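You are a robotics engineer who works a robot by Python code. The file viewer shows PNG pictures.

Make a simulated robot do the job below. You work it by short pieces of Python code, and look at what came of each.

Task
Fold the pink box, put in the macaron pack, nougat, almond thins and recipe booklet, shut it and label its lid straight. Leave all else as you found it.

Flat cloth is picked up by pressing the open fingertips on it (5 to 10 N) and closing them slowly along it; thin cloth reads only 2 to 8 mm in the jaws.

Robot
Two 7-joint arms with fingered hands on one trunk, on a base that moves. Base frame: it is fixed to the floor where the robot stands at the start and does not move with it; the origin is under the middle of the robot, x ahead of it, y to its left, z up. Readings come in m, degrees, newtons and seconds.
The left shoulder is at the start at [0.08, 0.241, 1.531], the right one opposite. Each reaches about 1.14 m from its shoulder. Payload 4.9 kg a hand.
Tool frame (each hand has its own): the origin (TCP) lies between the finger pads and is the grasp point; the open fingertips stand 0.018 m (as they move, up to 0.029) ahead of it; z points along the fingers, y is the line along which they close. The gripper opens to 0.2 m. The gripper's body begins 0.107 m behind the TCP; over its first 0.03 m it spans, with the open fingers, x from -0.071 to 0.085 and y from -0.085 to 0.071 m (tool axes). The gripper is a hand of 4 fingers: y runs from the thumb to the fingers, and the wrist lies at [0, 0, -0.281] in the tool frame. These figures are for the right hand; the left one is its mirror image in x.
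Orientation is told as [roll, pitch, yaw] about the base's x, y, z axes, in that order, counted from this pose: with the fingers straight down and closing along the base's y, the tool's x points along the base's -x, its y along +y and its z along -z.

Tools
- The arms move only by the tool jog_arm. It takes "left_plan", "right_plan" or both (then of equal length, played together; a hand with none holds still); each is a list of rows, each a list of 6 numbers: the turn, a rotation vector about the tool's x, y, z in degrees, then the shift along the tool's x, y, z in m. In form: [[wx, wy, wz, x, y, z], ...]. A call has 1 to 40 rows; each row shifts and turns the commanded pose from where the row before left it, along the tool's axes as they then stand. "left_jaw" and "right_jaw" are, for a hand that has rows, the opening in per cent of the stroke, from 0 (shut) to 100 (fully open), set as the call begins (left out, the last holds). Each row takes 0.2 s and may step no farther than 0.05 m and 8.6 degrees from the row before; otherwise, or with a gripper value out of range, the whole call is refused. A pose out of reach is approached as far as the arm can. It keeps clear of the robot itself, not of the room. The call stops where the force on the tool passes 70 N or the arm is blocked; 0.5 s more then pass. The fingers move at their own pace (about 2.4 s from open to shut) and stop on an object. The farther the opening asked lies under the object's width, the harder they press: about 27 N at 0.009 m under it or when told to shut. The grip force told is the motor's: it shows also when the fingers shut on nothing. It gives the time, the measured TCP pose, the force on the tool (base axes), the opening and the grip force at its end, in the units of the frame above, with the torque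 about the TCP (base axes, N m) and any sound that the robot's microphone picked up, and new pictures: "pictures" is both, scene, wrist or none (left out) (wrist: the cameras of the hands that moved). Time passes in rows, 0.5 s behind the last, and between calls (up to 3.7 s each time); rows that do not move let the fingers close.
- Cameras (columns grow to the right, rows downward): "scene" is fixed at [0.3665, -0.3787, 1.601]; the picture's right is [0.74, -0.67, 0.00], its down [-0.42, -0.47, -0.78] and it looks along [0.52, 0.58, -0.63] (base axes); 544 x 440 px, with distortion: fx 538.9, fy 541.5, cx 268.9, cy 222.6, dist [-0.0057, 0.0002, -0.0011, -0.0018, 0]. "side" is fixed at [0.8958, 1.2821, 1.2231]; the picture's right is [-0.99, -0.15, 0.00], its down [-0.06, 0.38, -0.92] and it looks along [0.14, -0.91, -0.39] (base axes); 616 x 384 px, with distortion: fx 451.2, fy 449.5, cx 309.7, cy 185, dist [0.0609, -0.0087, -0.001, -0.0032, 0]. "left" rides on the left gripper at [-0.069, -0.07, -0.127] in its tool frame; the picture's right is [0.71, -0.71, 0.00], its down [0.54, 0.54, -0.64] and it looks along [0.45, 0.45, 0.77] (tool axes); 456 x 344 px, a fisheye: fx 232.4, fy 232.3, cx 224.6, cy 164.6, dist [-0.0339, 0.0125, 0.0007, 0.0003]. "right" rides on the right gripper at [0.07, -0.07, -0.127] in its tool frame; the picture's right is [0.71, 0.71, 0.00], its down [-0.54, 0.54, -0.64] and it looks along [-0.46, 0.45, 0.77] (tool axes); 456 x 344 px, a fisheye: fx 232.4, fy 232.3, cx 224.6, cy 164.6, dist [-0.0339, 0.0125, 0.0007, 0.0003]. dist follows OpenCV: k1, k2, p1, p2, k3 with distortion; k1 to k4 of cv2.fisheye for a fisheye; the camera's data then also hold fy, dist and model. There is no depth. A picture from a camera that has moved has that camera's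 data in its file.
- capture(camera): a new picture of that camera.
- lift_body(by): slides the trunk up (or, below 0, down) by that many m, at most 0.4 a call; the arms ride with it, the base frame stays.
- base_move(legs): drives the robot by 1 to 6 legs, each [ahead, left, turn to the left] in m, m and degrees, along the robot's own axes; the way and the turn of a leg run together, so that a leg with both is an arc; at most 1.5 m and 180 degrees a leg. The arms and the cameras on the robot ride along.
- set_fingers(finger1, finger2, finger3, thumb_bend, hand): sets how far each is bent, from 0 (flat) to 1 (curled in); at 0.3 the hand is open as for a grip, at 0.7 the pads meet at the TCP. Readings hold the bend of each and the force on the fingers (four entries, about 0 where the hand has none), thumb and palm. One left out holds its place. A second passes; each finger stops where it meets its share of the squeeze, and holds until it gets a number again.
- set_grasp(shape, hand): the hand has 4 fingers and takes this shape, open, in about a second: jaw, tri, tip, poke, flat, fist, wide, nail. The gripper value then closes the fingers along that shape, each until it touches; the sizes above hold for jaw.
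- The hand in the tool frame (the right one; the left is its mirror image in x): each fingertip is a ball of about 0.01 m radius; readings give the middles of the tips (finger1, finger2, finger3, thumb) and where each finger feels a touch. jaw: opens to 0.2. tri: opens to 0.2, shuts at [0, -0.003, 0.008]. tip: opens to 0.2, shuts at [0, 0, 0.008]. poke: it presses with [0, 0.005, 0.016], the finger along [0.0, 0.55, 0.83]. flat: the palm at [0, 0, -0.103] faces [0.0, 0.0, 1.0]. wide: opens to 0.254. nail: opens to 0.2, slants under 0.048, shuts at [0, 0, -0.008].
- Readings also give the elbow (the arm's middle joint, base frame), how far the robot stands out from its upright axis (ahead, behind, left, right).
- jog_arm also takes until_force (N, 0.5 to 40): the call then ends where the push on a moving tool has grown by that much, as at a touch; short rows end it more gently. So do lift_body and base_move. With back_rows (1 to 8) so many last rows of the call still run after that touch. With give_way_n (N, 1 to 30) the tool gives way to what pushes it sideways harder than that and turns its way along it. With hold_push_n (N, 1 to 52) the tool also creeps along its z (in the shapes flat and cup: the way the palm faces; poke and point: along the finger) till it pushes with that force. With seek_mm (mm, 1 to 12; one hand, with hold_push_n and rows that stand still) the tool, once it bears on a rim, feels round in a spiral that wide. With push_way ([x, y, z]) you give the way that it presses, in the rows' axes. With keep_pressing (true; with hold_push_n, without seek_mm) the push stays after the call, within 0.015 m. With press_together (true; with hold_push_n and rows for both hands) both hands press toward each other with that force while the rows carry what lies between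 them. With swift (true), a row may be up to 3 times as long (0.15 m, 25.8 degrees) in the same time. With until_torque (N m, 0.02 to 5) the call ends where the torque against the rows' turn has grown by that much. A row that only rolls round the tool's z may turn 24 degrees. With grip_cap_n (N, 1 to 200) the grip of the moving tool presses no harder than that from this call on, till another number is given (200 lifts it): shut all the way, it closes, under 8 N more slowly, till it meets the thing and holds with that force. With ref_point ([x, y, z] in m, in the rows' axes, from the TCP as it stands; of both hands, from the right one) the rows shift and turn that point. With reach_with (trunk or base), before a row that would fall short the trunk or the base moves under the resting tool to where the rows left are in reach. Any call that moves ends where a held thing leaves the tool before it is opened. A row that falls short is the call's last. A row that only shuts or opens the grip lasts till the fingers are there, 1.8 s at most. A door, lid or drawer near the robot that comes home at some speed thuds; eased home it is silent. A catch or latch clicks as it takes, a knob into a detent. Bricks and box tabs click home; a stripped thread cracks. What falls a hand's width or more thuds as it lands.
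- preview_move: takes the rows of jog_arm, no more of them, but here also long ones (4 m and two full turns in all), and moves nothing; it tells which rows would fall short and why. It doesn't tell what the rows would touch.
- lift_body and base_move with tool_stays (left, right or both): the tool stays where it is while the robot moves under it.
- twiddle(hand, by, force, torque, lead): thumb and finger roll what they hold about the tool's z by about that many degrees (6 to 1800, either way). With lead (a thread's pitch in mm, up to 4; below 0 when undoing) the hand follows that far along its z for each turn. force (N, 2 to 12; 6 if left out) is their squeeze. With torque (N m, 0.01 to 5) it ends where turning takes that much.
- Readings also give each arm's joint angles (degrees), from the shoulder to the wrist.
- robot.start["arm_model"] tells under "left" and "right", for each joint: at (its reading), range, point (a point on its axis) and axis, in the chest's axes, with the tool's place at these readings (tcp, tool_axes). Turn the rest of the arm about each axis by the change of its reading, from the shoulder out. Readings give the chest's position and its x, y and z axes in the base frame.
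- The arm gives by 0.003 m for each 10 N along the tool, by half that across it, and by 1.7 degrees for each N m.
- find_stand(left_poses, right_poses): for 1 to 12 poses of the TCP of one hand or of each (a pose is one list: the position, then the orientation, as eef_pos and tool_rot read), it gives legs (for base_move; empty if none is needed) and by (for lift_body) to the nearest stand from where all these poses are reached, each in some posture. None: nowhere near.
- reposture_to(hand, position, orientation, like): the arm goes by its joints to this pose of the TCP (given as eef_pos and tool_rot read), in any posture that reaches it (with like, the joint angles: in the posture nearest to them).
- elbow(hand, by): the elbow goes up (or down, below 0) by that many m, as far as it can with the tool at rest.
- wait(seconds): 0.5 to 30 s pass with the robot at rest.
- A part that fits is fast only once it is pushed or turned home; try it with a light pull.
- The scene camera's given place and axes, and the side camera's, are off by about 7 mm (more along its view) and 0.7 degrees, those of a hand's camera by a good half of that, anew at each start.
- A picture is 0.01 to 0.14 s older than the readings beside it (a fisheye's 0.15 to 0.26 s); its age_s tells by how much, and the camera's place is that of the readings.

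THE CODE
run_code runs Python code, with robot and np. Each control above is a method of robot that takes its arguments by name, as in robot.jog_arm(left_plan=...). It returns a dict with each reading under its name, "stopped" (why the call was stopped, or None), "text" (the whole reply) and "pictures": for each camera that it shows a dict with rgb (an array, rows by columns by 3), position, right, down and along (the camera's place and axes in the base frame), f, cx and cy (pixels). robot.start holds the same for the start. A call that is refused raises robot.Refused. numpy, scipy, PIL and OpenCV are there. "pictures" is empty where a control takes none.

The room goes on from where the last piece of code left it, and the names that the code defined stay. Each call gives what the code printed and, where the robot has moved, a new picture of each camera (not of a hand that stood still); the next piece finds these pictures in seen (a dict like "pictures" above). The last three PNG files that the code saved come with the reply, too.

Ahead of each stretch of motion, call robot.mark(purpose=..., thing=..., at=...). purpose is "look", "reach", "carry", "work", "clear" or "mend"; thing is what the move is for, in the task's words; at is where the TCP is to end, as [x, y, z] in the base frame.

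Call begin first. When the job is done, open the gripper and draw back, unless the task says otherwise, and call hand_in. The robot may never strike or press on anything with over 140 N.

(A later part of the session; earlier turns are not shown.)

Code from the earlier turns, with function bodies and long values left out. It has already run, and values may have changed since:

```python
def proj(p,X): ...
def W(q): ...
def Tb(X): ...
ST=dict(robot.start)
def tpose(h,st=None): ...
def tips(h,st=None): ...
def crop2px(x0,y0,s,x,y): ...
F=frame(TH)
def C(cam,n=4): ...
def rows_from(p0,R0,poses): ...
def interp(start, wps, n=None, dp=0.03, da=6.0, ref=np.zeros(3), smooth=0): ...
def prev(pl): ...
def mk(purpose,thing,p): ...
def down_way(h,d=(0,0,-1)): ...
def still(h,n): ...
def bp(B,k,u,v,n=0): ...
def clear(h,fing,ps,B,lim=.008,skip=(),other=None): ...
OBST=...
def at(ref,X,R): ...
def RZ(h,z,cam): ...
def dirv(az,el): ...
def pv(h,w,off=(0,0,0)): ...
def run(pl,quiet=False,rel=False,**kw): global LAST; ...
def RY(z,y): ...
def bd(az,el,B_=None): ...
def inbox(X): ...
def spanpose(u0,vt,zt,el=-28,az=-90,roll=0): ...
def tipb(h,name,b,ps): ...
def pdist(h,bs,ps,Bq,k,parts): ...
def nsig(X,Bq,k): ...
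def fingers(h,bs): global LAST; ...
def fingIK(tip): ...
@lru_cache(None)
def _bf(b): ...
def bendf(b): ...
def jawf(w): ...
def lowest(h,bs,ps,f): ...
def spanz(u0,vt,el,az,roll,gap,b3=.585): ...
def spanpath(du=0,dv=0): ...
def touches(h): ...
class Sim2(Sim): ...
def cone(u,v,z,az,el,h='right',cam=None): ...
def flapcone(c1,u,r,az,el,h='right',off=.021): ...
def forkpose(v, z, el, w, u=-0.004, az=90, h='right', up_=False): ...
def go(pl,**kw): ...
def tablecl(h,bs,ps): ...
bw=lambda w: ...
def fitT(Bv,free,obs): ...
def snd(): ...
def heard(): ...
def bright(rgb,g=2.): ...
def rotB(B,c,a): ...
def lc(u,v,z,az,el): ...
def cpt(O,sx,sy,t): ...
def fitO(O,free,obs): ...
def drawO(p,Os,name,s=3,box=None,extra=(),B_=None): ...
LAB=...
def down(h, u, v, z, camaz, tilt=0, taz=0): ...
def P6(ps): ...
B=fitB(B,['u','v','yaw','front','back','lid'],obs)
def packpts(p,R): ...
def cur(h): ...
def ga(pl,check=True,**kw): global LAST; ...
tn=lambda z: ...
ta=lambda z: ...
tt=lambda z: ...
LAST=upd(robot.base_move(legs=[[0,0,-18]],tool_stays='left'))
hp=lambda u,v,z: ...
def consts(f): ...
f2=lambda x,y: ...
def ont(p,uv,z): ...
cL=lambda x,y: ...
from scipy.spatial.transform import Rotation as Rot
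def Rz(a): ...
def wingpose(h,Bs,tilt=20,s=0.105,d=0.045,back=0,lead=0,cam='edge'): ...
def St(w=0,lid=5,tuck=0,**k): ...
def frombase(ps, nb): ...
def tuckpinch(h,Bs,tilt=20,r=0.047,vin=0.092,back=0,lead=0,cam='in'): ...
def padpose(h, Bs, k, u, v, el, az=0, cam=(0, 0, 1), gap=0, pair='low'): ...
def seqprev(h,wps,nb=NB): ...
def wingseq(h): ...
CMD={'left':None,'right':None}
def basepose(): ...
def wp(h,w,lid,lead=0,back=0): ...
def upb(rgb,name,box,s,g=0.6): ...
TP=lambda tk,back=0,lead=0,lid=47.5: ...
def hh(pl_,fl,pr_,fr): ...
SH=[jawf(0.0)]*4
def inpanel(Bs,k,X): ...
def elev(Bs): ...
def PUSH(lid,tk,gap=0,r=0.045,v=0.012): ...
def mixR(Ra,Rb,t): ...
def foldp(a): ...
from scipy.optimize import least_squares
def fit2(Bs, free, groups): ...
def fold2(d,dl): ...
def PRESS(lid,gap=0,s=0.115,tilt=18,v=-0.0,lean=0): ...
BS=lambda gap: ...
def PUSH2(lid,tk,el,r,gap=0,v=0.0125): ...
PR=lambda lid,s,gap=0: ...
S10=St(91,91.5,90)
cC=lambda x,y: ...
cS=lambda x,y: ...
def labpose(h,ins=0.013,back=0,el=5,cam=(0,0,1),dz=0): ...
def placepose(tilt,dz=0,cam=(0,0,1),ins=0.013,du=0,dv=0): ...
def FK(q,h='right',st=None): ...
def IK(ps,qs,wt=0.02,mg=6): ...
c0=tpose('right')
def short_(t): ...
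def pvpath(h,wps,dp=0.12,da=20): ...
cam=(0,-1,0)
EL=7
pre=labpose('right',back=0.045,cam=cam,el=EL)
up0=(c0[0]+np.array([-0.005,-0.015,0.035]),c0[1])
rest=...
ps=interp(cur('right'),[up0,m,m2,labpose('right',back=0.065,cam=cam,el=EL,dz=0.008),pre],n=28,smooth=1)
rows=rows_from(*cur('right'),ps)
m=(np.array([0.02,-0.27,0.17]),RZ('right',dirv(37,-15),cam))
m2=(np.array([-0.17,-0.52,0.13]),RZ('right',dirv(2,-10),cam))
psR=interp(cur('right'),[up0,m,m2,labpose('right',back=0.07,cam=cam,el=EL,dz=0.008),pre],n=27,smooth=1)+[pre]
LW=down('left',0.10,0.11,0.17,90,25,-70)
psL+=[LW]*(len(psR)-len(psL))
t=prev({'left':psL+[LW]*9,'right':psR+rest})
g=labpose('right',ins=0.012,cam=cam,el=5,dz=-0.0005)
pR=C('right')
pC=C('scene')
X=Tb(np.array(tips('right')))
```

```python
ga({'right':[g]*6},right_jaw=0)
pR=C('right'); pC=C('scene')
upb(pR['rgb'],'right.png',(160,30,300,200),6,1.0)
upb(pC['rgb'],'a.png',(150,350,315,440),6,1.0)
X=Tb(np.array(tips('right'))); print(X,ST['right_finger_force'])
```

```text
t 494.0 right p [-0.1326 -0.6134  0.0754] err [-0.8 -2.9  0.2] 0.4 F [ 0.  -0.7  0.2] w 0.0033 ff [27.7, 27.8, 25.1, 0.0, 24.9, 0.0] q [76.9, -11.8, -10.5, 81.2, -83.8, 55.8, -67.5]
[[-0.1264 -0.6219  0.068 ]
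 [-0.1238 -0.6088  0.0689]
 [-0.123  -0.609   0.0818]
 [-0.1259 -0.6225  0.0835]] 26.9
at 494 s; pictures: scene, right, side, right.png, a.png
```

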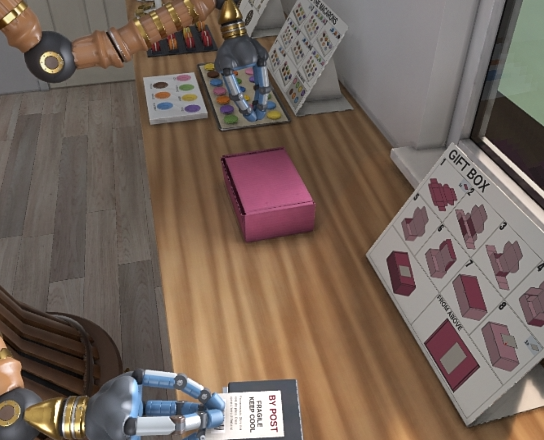

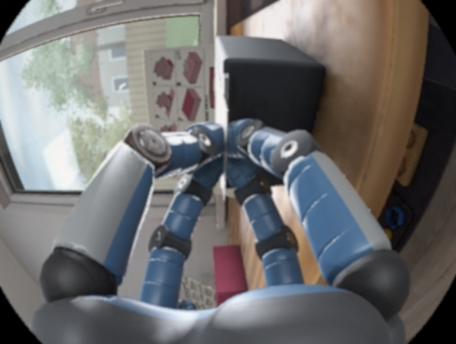

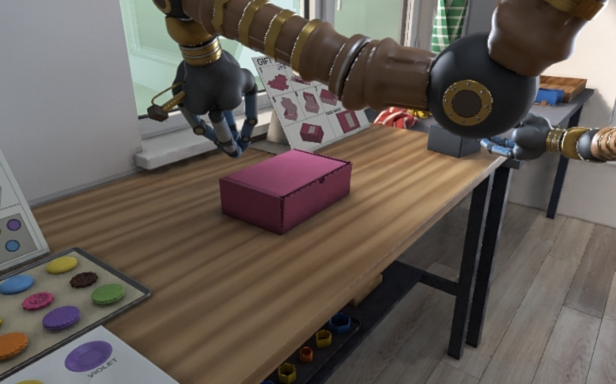

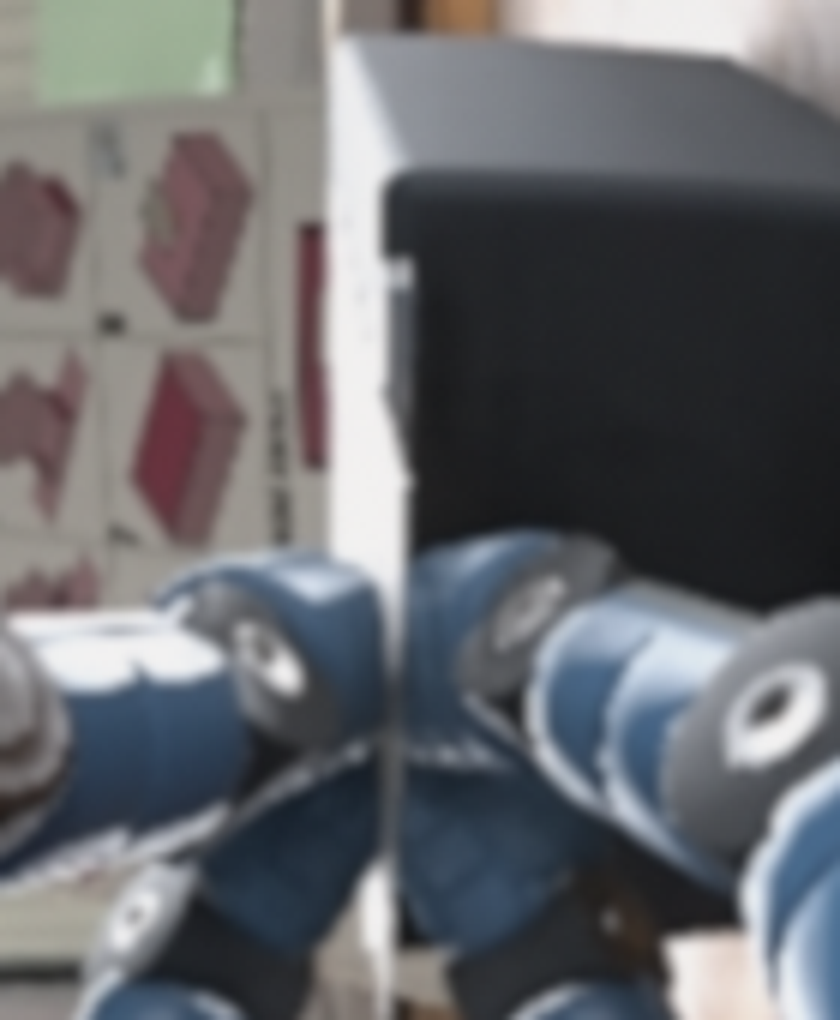

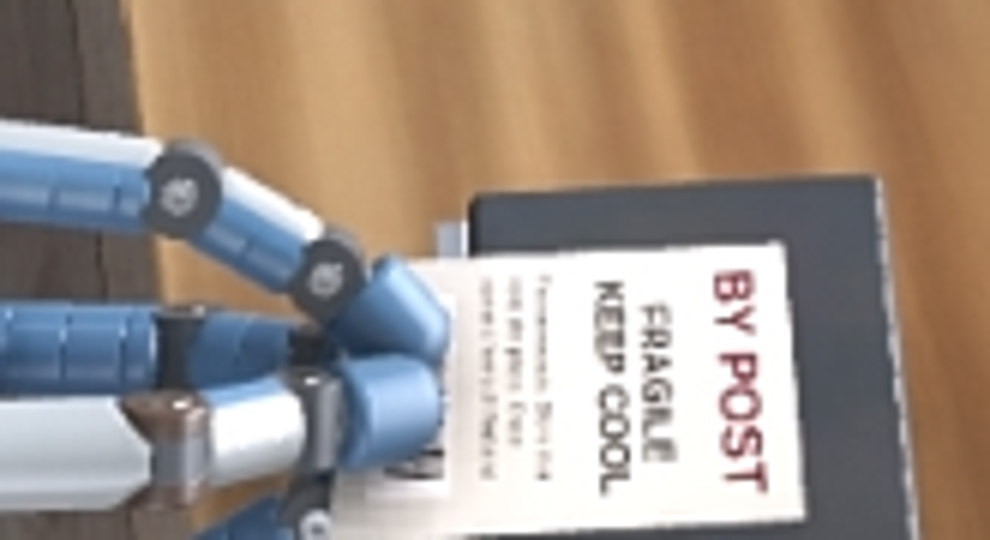

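```python
p0,R0=cur('right')
aL=np.array([np.cos(np.radians(LAB['yaw'])),np.sin(np.radians(LAB['yaw'])),0])
ps=[(p0+np.array([0,0,z])+aL*x,R0) for z,x in [(0.003,0),(0.007,0),(0.012,0.0005),(0.018,0.0015),(0.024,0.003)]]
mk('carry','label',ps[-1][0])
ga({'right':ps},until_force=6)
pR=C('right'); pC=C('scene')
upb(pR['rgb'],'right.png',(160,10,330,200),5,1.0)
upb(pC['rgb'],'a.png',(150,350,315,440),6,1.0)
upb(C('side')['rgb'],'b.png',(420,100,560,180),7,1.0)
```

```text
>> ["stopped in row 3 (right hand): the force on the tool changed by as much as was asked; the commanded pose now lies on the row's line, as far along as the tool got"]
t 495.1 right p [-0.1323 -0.6126  0.0752] err [ -3.4  -1.6 -24. ] 0.4 F [ 2.8 -0.7 -0.1] w 0.0032 ff [31.7, 0.0, 28.4, 0.1, 27.8, 0.1] q [76.7, -11.9, -10.3, 81.4, -83.9, 55.6, -67.3]
at 495 s; pictures: scene, side, right.png, a.png, b.png
```

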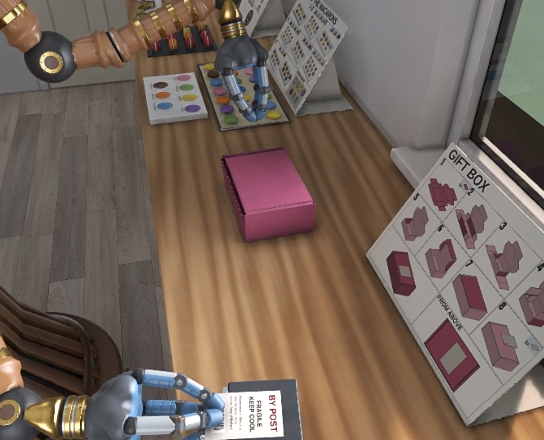

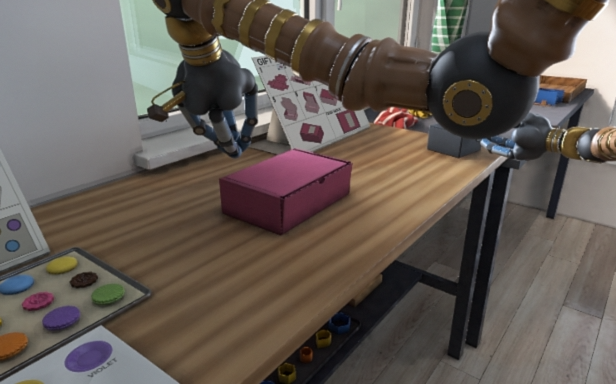

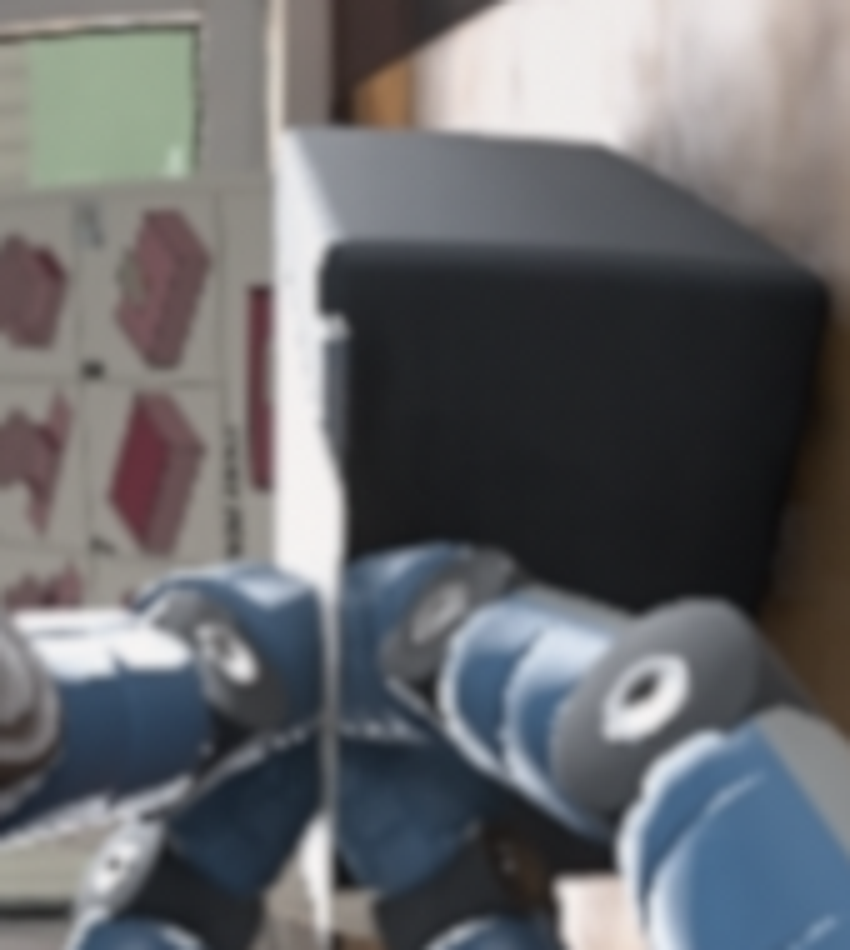

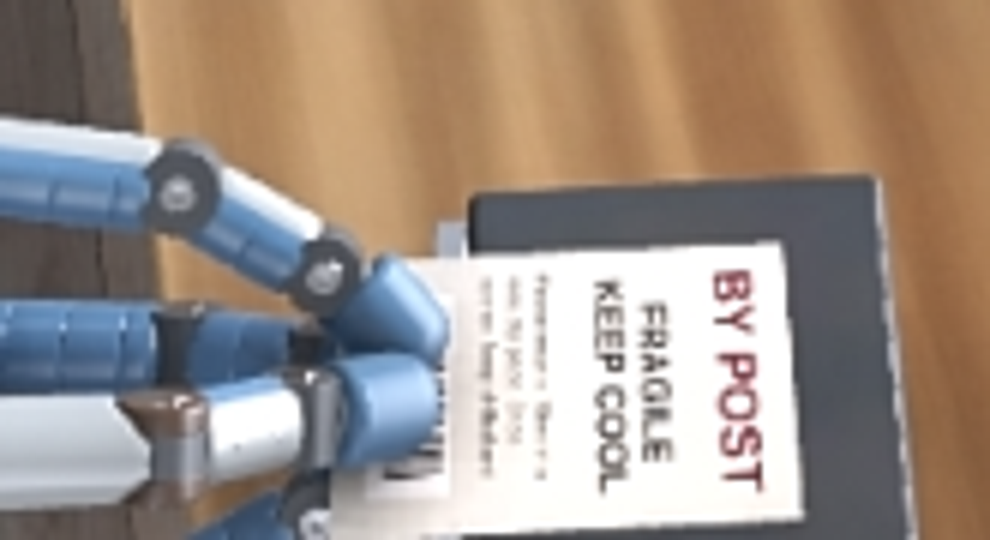

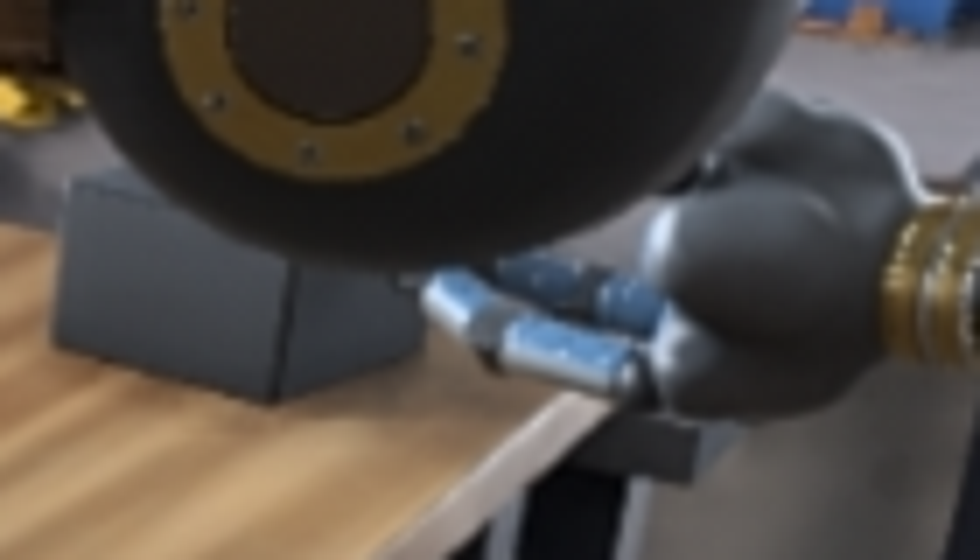

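```python
CMD={'left':CMD['left'],'right':None}
p0,R0=tpose('right')
ps=[(p0-aL*x+np.array([0,0,0.08*x]),R0) for x in [0.002,0.004,0.007,0.011,0.015]]
ga({'right':ps},until_force=8)
pR=C('right'); pC=C('scene')
upb(pR['rgb'],'right.png',(160,10,330,200),5,1.0)
upb(pC['rgb'],'a.png',(150,350,315,440),6,1.0)
print(ST['right_torque'])
```

```text
>> ["stopped in row 3 (right hand): the force on the tool changed by as much as was asked; the commanded pose now lies on the row's line, as far along as the tool got"]
t 496.1 right p [-0.1326 -0.6125  0.0753] err [14.5 -2.7 -1.1] 0.2 F [ 3.1 -1.7 -1.3] w 0.0032 ff [31.3, 0.0, 27.7, 0.0, 26.8, 0.0] q [76.4, -12.0, -10.1, 81.8, -84.2, 55.5, -66.9]
[0.02, 0.05, -0.03]
at 496 s; pictures: scene, side, right.png, a.png
```

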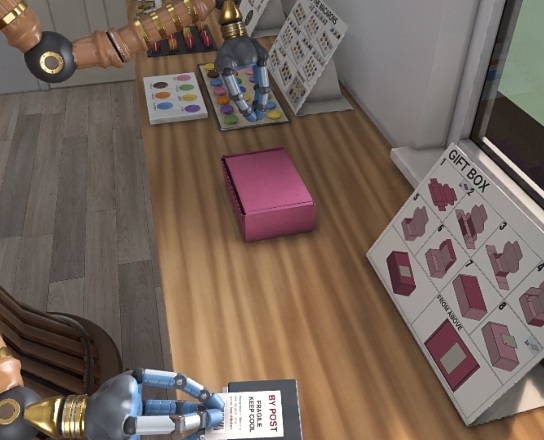

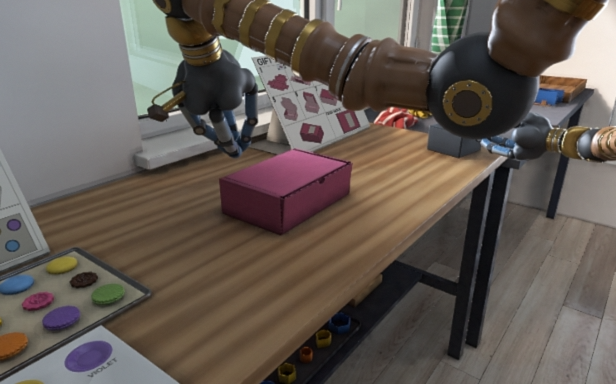

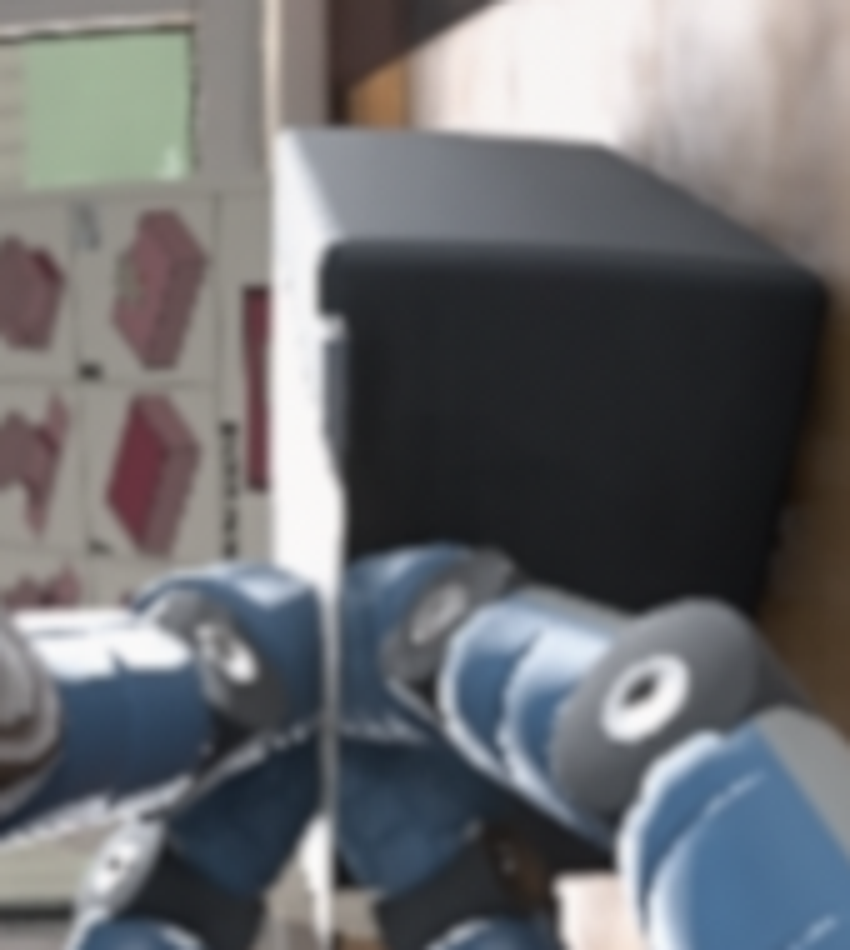

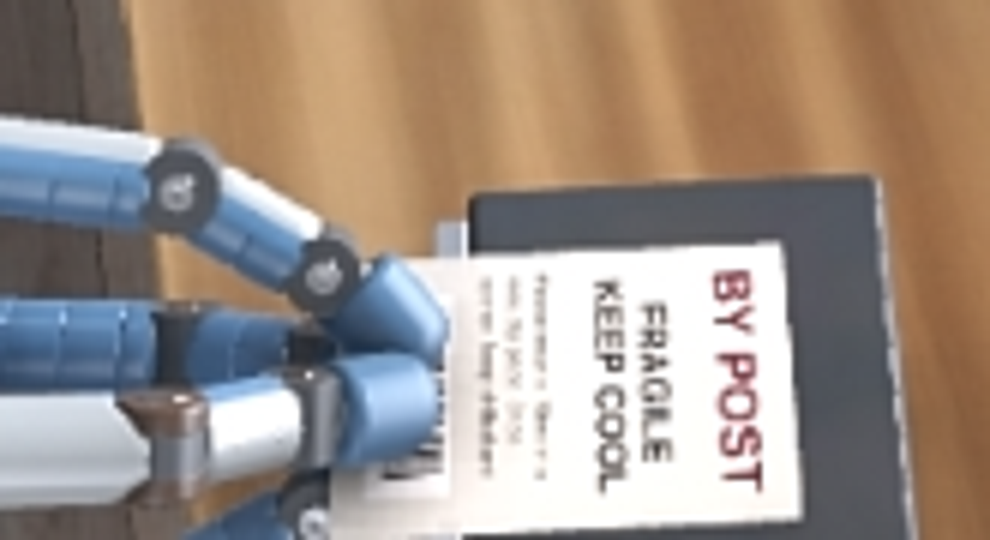

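```python
run(still('right',6),rel=True,hold_push_n=5,push_way=down_way('right',(0,0,1)))
print(LAST['text'][:300])
pR=C('right'); pC=C('scene')
upb(pR['rgb'],'right.png',(160,10,330,200),5,1.0)
upb(pC['rgb'],'a.png',(150,350,315,440),6,1.0)
print(F@np.array(ST['right_torque']),Tb(np.array(tips('right'))))
```

```text
t 497.6 right p [-0.1326 -0.6126  0.0755] err [ 0.  -0.1  0.2] 0.1 F [ 2.8 -1.5 -5.4] w 0.003 ff [32.3, 0.0, 26.8, 0.0, 25.9, 0.0] q [76.3, -12.1, -10.0, 82.0, -84.4, 55.4, -66.7]
t: 497.6
left_eef_pos: [1.1442, 0.5234, 0.9769]
left_tool_rot: [10.4, 23.0, 106.4]
left_force: [-0.1, 0.3, -0.2]
left_mean force: [-0.03, 0.19, 0.21]
left_torque: [-0.01, 0.01, -0.03]
left_grip_width: 0.0001
left_finger_force: 26.6
left_shape: jaw
left_bend: [0.69, 0.7, 0.69, 0.7]
left_finger forces
[ 0.018   0.1126 -0.02  ] [[-0.1264 -0.6212  0.068 ]
 [-0.1248 -0.607   0.0673]
 [-0.123  -0.6073  0.0819]
 [-0.1268 -0.6201  0.0822]]
at 498 s; pictures: scene, side, right.png, a.png
```

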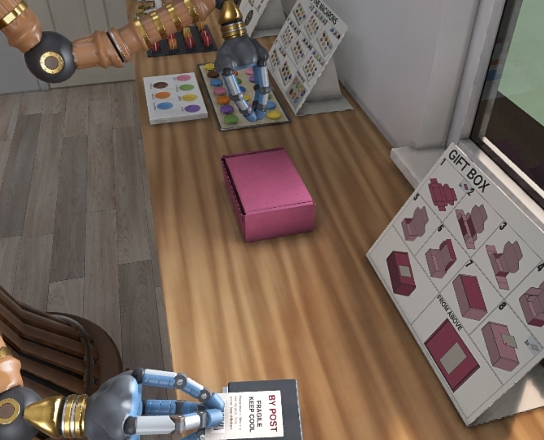

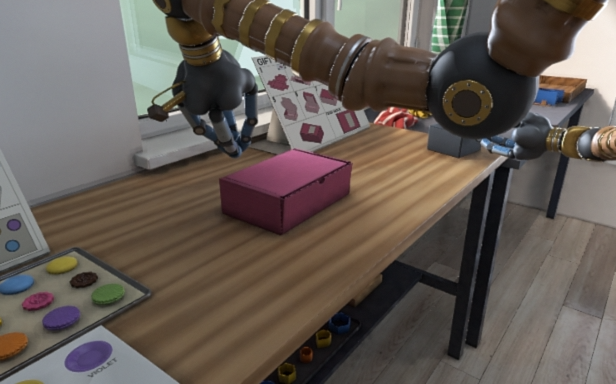

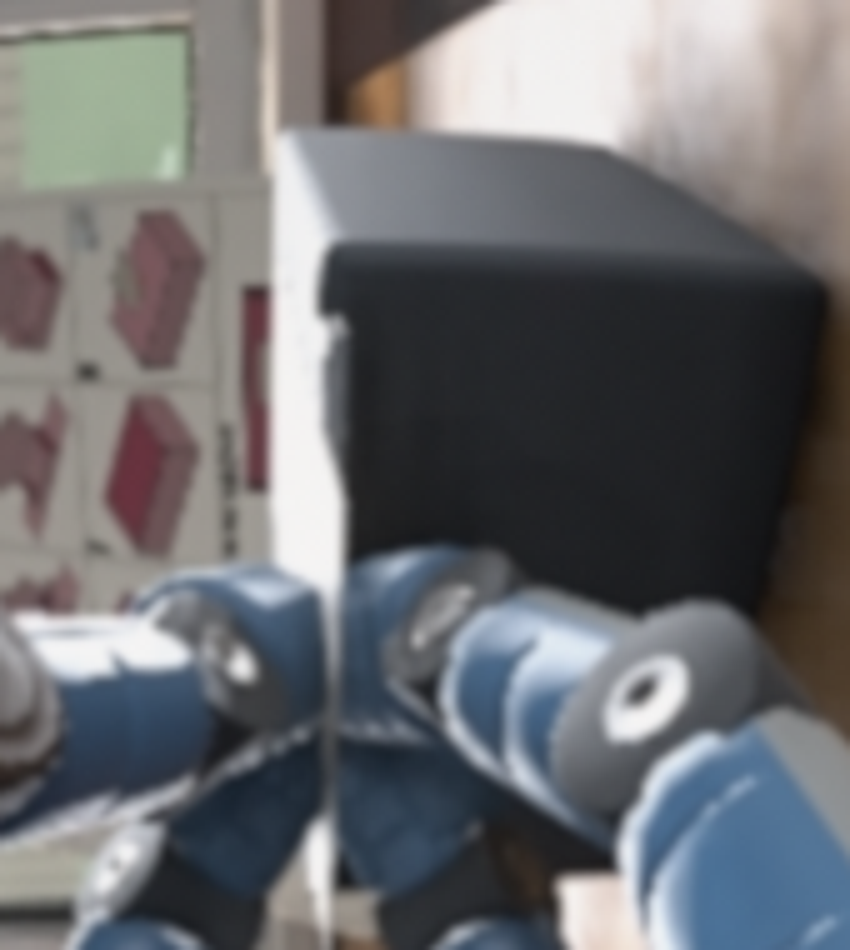

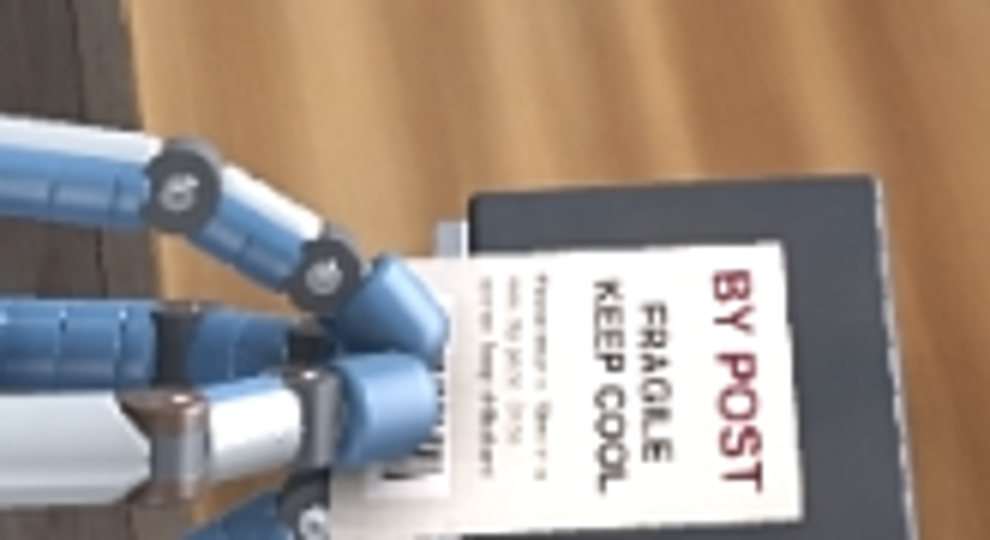

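```python
CMD['right']=None
p0,R0=tpose('right')
g2=(p0-aL*0.0062+np.array([0,0.001,-0.0007]),R0)
mk('mend','label',g2[0])
h0=(p0+np.array([0,0,-0.0007]),R0)
ga({'right':[h0,h0,g2,g2]},right_jaw=9)
pR=C('right'); pC=C('scene')
upb(pR['rgb'],'right.png',(160,10,330,200),5,1.0)
upb(pC['rgb'],'a.png',(150,350,315,440),6,1.0)
print(Tb(np.array(tips('right'))))
```

```text
t 499.7 right p [-0.1404 -0.6099  0.0792] err [-1.7  0.6  4.4] 0.3 F [ 1.3 -0.2  0. ] w 0.0182 ff [0.0, 0.0, 0.0, 0.1, 0.0, 0.0] q [76.3, -12.7, -9.2, 82.6, -84.3, 56.3, -66.8]
[[-0.1364 -0.6245  0.065 ]
 [-0.131  -0.5978  0.0638]
 [-0.1292 -0.5988  0.0905]
 [-0.1345 -0.6235  0.0918]]
at 500 s; pictures: scene, right, side, right.png, a.png
```

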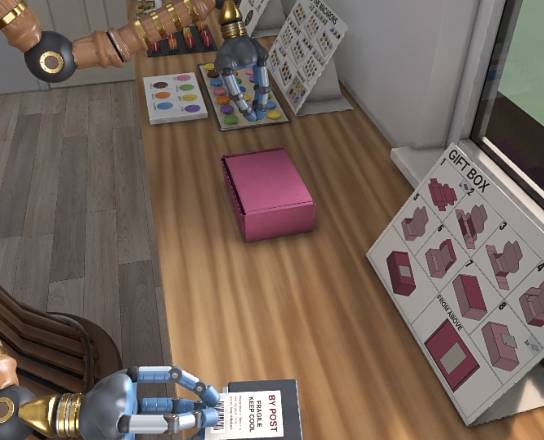

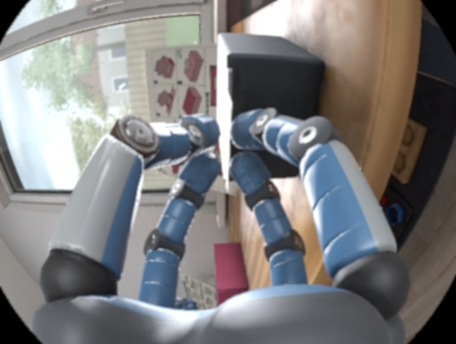

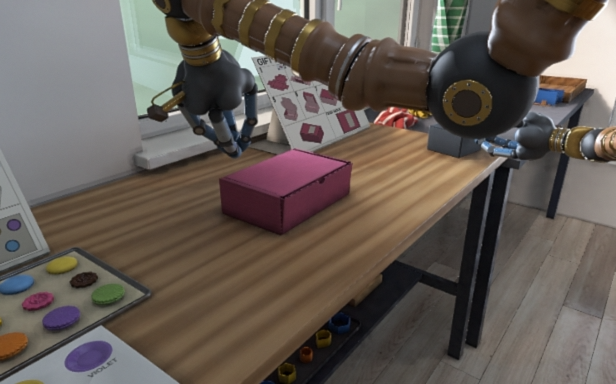

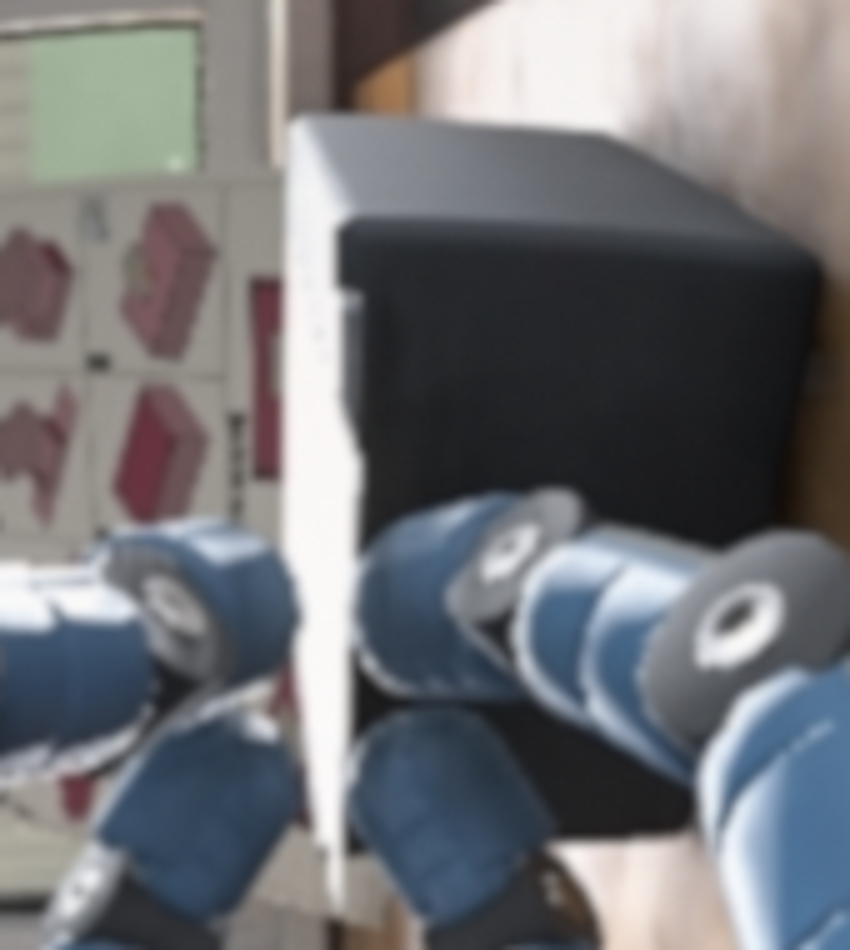

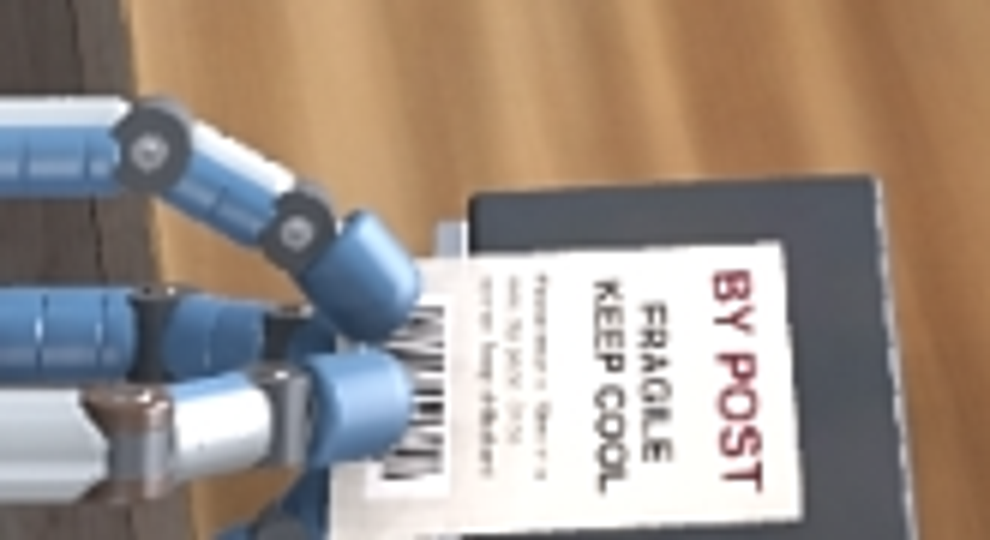

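```python
CMD['right']=None
p0,R0=tpose('right')
g3=(p0+aL*0.0015+np.array([0,0,-0.004]),R0)
ga({'right':[g3,g3]})
ga({'right':[g3]*4},right_jaw=0)
pR=C('right'); pC=C('scene')
upb(pR['rgb'],'right.png',(160,10,330,200),5,1.0)
upb(pC['rgb'],'a.png',(150,350,315,440),6,1.0)
print(Tb(np.array(tips('right'))))
```

```text
t 500.1 right p [-0.1383 -0.611   0.0741] err [ 0.5 -0.9 -1.1] 0.1 F [-0.5  0.2  0. ] w 0.0182 ff [0.0, 0.1, 0.1, 0.0, 0.1, 0.1] q [76.3, -12.3, -9.3, 81.5, -83.8, 56.3, -67.6]
t 501.6 right p [-0.1372 -0.6097  0.0742] err [ 1.7  0.4 -1. ] 0.1 F [-0.2 -0.7  1. ] w 0.0049 ff [28.4, 27.9, 24.8, 0.0, 26.1, 0.1] q [76.3, -12.2, -9.5, 81.5, -83.6, 56.1, -67.7]
[[-0.1314 -0.6178  0.0673]
 [-0.129  -0.6042  0.0673]
 [-0.1285 -0.605   0.0818]
 [-0.1314 -0.6182  0.0823]]
at 502 s; pictures: scene, right, side, right.png, a.png
```

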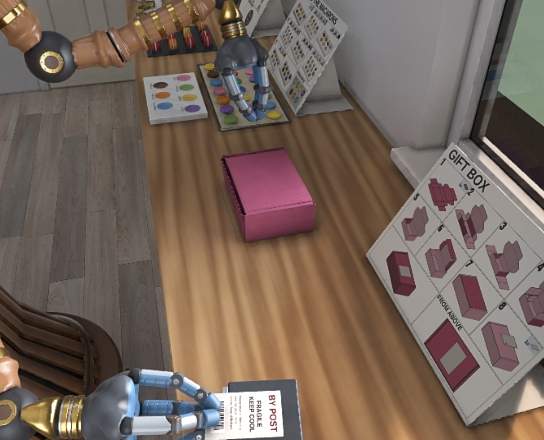

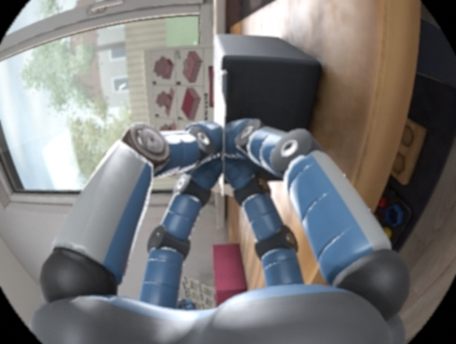

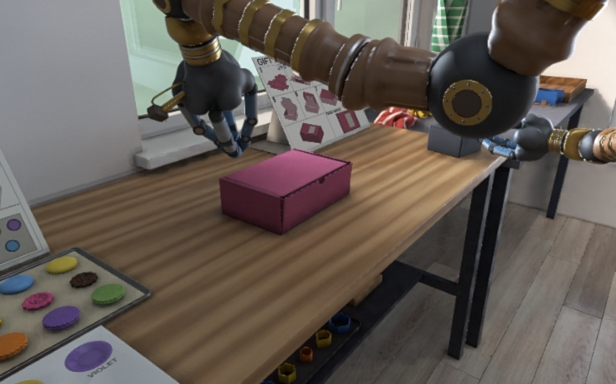

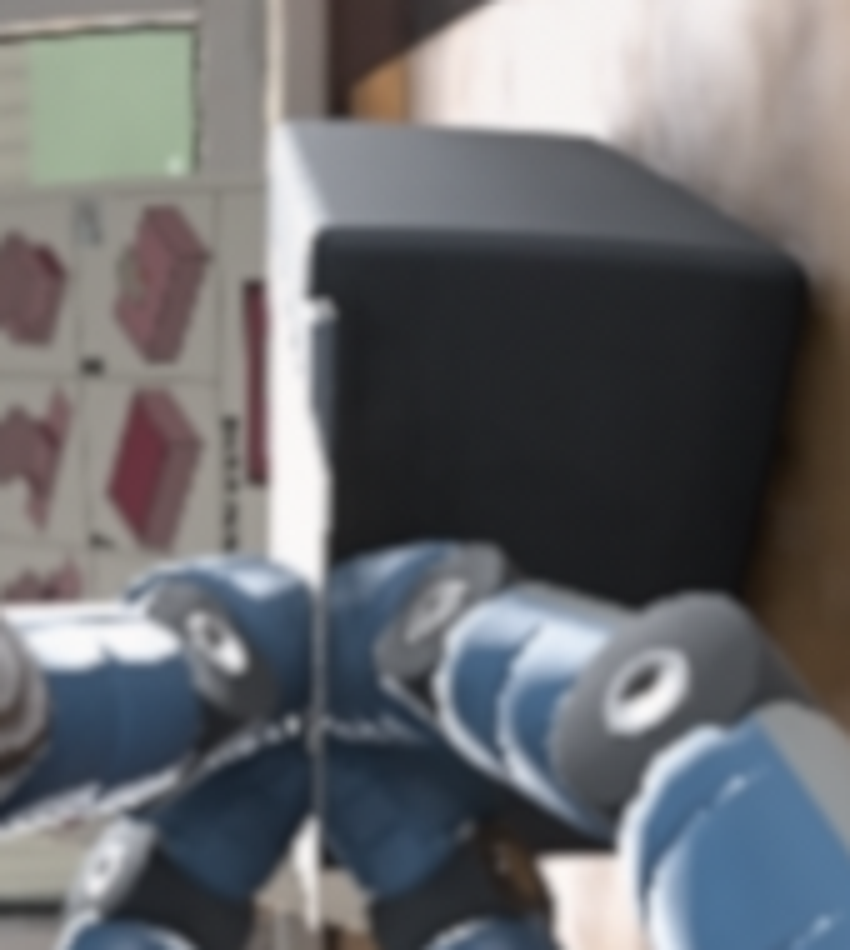

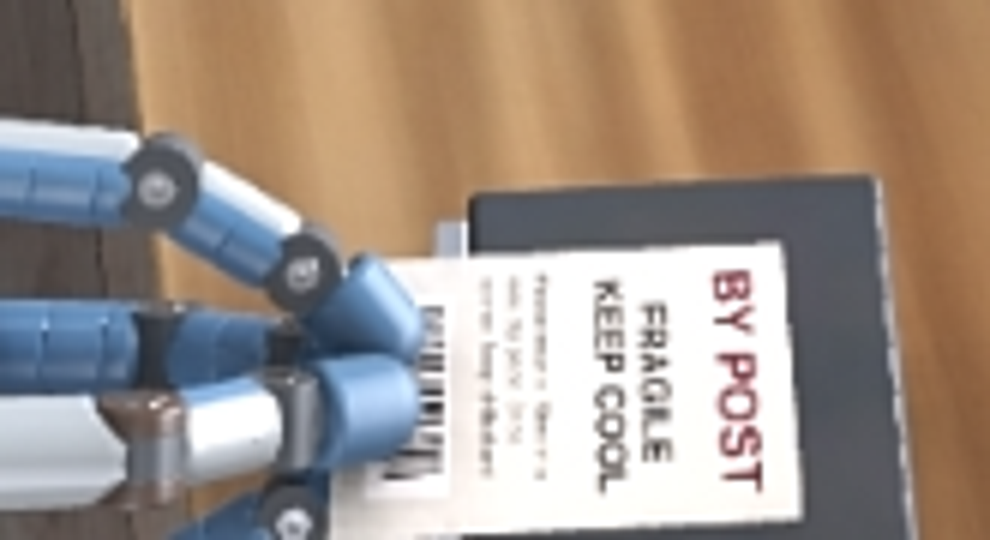

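```python
mk('carry','label',tpose('right')[0]+np.array([0,0,0.02]))
run(still('right',6),rel=True,hold_push_n=4,push_way=down_way('right',(0,0,1)))
pR=C('right'); pC=C('scene')
upb(pR['rgb'],'right.png',(160,10,330,200),5,1.0)
upb(pC['rgb'],'a.png',(150,350,315,440),6,1.0)
print(F@np.array(ST['right_torque']),Tb(np.array(tips('right'))))
```

```text
t 503.3 right p [-0.1383 -0.6093  0.0817] err [-1.   0.5  7.5] 0.3 F [ 0.   0.8 -0.6] w 0.0049 ff [26.4, 24.7, 19.6, 0.2, 20.7, 0.0] q [75.9, -12.7, -9.1, 83.2, -84.6, 56.0, -66.1]
[0.   0.   0.02] [[-0.1324 -0.6174  0.0748]
 [-0.1301 -0.6044  0.0756]
 [-0.1301 -0.6034  0.0892]
 [-0.1324 -0.6178  0.0898]]
at 503 s; pictures: scene, right, side, right.png, a.png
```

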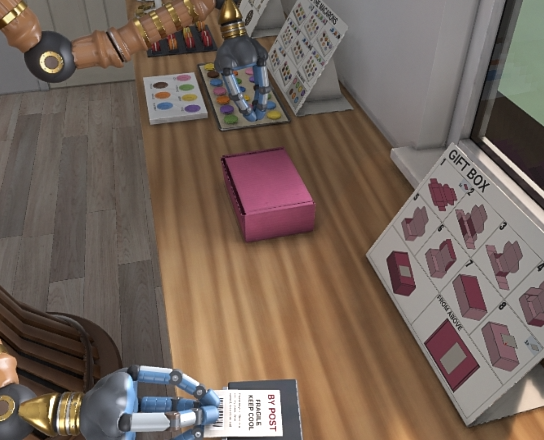

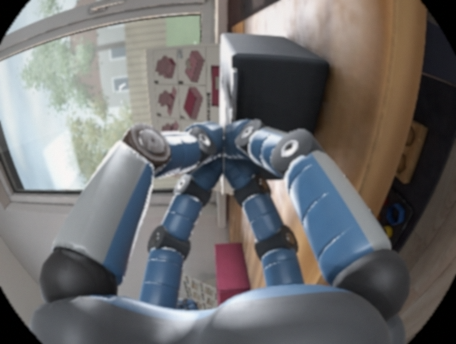

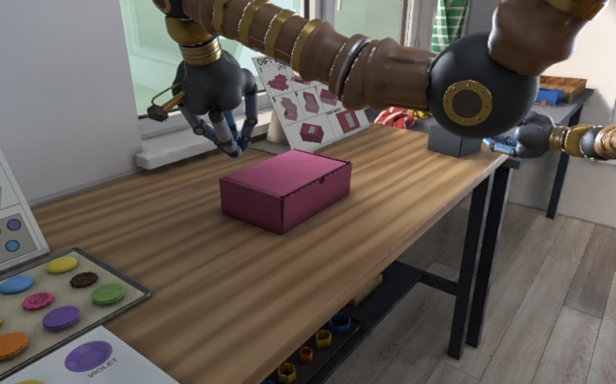

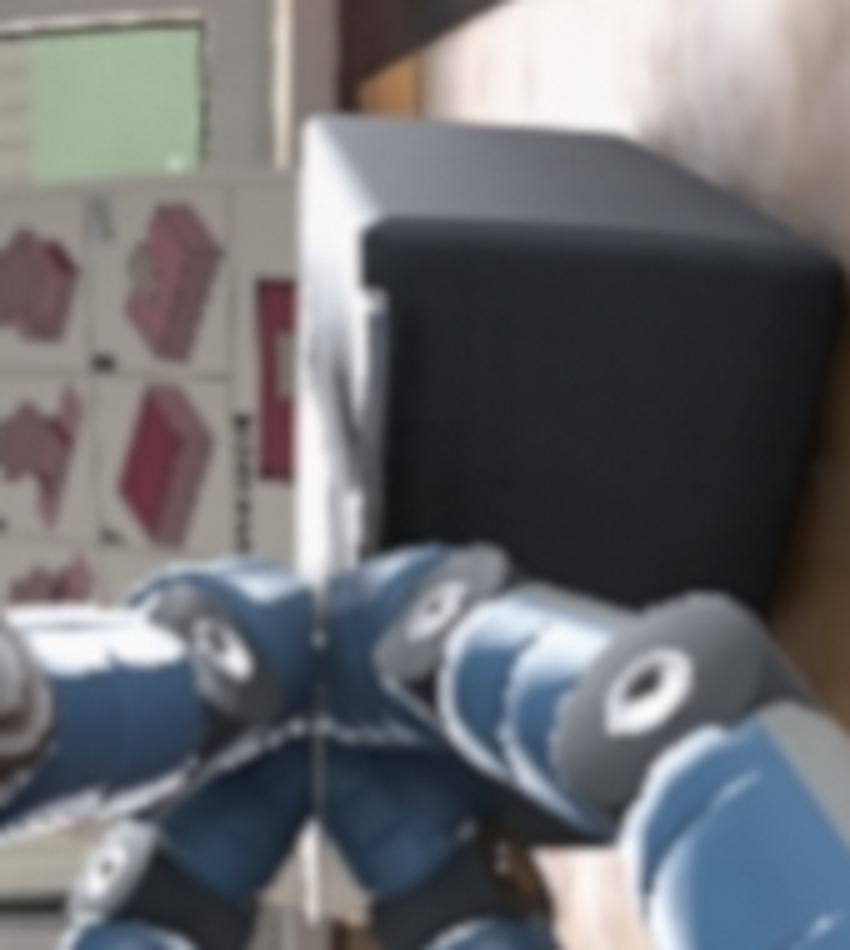

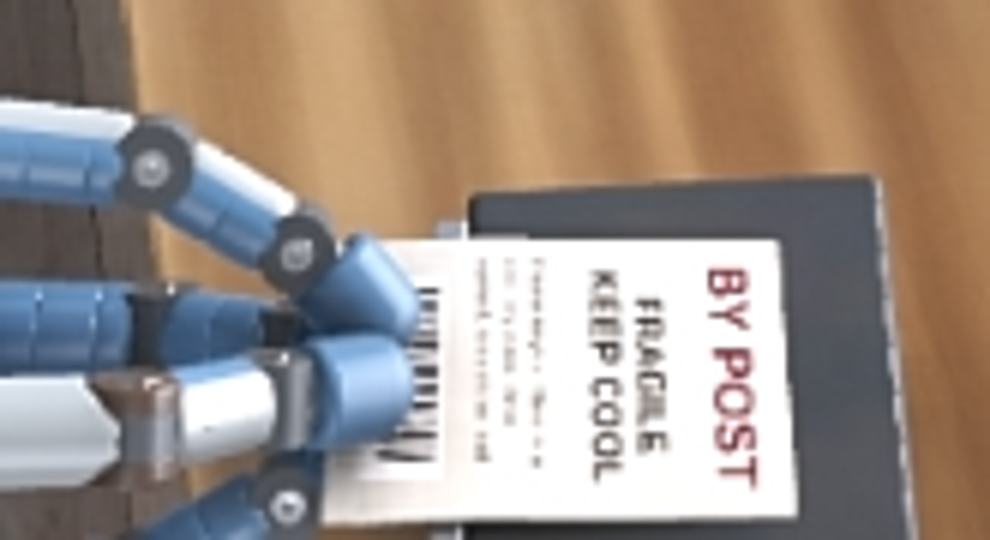

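```python
pS=C('side',8); pC=C('scene',8)
G=[(pS,(210,130),7,[((492,733),('base',-.0785,.1235)),((88,583),('base',.0785,.1235)),((975,447),('base',-.0785,-.1235)),((492,457),('lid',.311,.112,-.001)),((955,232),('lid',.311,-.112,-.001)),((580,137),('lid',.157,-.112,-.001))]),
   (pC,(205,135),7,[((290,750),('base',-.0785,-.1235)),((757,668),('base',.0785,-.1235)),((143,167),('lid',.311,.112,-.001)),((553,100),('lid',.157,.112,-.001)),((755,460),('lid',.157,-.112,-.001))])]
S10=fit2(St(90,92.5,90),['u','v','yaw','lid','back'],G); print(elev(S10))
# label frame in the hand: axes a (along), b (left), n (up)
def labframe(ps):
    p,R=ps; a=R[:,2]; c=R@np.array([0.7071,-0.7071,0]); b=-c; n=np.cross(a,b)
    return p+0.008*a,np.c_[a,b,n]
def labcorners(ps,L):
    o,A=labframe(ps); A=A@Rot.from_euler('zy',[L['yaw'],L['pitch']],degrees=True).as_matrix()
    return {k:o+A@np.array([x-L['ins'],y+L['dy'],0]) for k,(x,y) in dict(nl=(0,L['b']/2),nr=(0,-L['b']/2),fl=(L['a'],L['b']/2),fr=(L['a'],-L['b']/2)).items()}
def fitL(L,free,ps,groups):
    def res(x):
        c=labcorners(ps,dict(L,**dict(zip(free,x)))); r=[]
        for p,box,s,lst in groups:
            for xy,k in lst: r+=list(np.array(proj(p,W(c[k]))).reshape(-1)[:2]-np.array(crop2px(box[0],box[1],s,*xy)))
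        return r
    s=least_squares(res,[L[k] for k in free],x_scale=[1 if k in('yaw','pitch') else .001 for k in free])
    L2=dict(L,**dict(zip(free,map(float,s.x)))); print({k:round(v,4) for k,v in L2.items()},np.round(np.hypot(*np.array(s.fun).reshape(-1,2).T),1)); return L2
L0=dict(a=0.1136,b=0.0758,ins=0.007,dy=0,yaw=0,pitch=0)
L1=fitL(L0,['ins','dy','yaw'],tpose('right'),[(pC,(150,350),6,[((779,241),'fl'),((798,517),'fr'),((323,522),'nr')])])
print(labcorners(tpose('right'),L1))
```

```text
{'u': 0.0948, 'v': -0.0359, 'yaw': 0.6259, 'lid': 91.1383, 'back': 90.0254} [0.2 0.6 0.8 1.8 0.1 0.9 0.3 0.7 0.9 1.5 0.6]
-1.1637277679105864
{'a': 0.1136, 'b': 0.0758, 'ins': 0.0064, 'dy': 0.0022, 'yaw': -0.3295, 'pitch': 0} [0.7 0.2 0.4]
{'nl': array([-0.1294, -0.5701,  0.0809]), 'nr': array([-0.1433, -0.6446,  0.0822]), 'fl': array([-0.0182, -0.591 ,  0.0709]), 'fr': array([-0.0321, -0.6655,  0.0722])}
at 503 s; pictures: none, as the robot has not moved
```

```python
B.update({k:S10[k] for k in ['u','v','yaw','back']}); LIDA=S10['lid']
def place2(tilt,dz=0,L=None,du=0,dv=0,dyaw=0):
    L=L or L1
    far=bp(S10,'lid',0.157+0.0202+du,-0.018+dv,-0.0015)+np.array([0,0,dz])
    a=bd(dyaw,-tilt,S10); b=bd(90+dyaw,0,S10); A=np.c_[a,b,np.cross(a,b)]
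    Ah=A@Rot.from_euler('zy',[L['yaw'],L['pitch']],degrees=True).as_matrix().T
    o=far-A@np.array([L['a']-L['ins'],L['dy'],0])
    return at((0,0,0.008),o,RZ('right',Ah[:,0],-Ah[:,1]))
TILT=21
hov=place2(TILT,0.012)
print(labcorners(hov,L1))
p0,R0=tpose('right'); CMD['right']=None
w1=(p0+np.array([-0.002,0.005,0.035]),R0)
w2=(np.array([-0.08,-0.45,0.15]),mixR(R0,hov[1],0.4))
w3=(hov[0]+np.array([-0.015,-0.10,0.025]),mixR(R0,hov[1],0.9))
psR=interp((p0,R0),[w1,w2,w3,(hov[0]+np.array([0,0,0.012]),hov[1]),hov],n=24,smooth=1)+[hov]
print([round(min(c[2] for c in labcorners(p,L1).values()),3) for p in psR])
def LP(s,gap=0,v=-0.018,slope=0,tilt=8):
    R=RZ('left',dirv(-80,-90+tilt),bd(90,0,S10))
    X=bp(S10,'lid',0.157+s,v,-0.0015)+np.array([0,0,0.0125+gap+max(0,s-0.0202+0.007)*np.tan(np.radians(slope))])
    return at((0,0,0.008),X,R)
pin=LP(0.036,0,slope=TILT)
print(pin[0],hh(pin,SH,place2(TILT),[jawf(0.02)]*4),hh(LW,SH,hov,SH),clear('right',[jawf(0.02)]*4,place2(TILT),S10,lim=0.012))
print(short_(prev({'right':psR+[place2(TILT)]})),pv('left',[LP(0.036,0.02,slope=TILT),LP(0.036),LP(0.11)]))
```

```text
{'nl': array([ 0.0467, -0.0165,  0.1333]), 'nr': array([ 0.0476, -0.0923,  0.1333]), 'fl': array([ 0.1528, -0.0153,  0.0926]), 'fr': array([ 0.1536, -0.0911,  0.0926])}
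[np.float64(0.093), np.float64(0.106), np.float64(0.111), np.float64(0.114), np.float64(0.118), np.float64(0.121), np.float64(0.124), np.float64(0.125), np.float64(0.126), np.float64(0.125), np.float64(0.125), np.float64(0.124), np.float64(0.124), np.float64(0.123), np.float64(0.123), np.float64(0.122), np.float64(0.122), np.float64(0.121), np.float64(0.12), np.float64(0.118), np.float64(0.115), np.float64(0.111), np.float64(0.104), np.float64(0.093), np.float64(0.093)]
[ 0.1372 -0.0523  0.1094] (29, np.str_('f21'), np.str_('th2')) (115, np.str_('f21'), np.str_('f30')) ['f11-front(in) 9', 'f21-front(in) 9', 'f11-lid(out) 11', 'f12-lid(out) 12', 'f21-lid(out) 12', 'f22-lid(out) 12', 'f11-tuck(in) 11', 'f21-tuck(in) 12']
every row is in reach (3, 'every row is in reach')
at 503 s; pictures: scene, side
```

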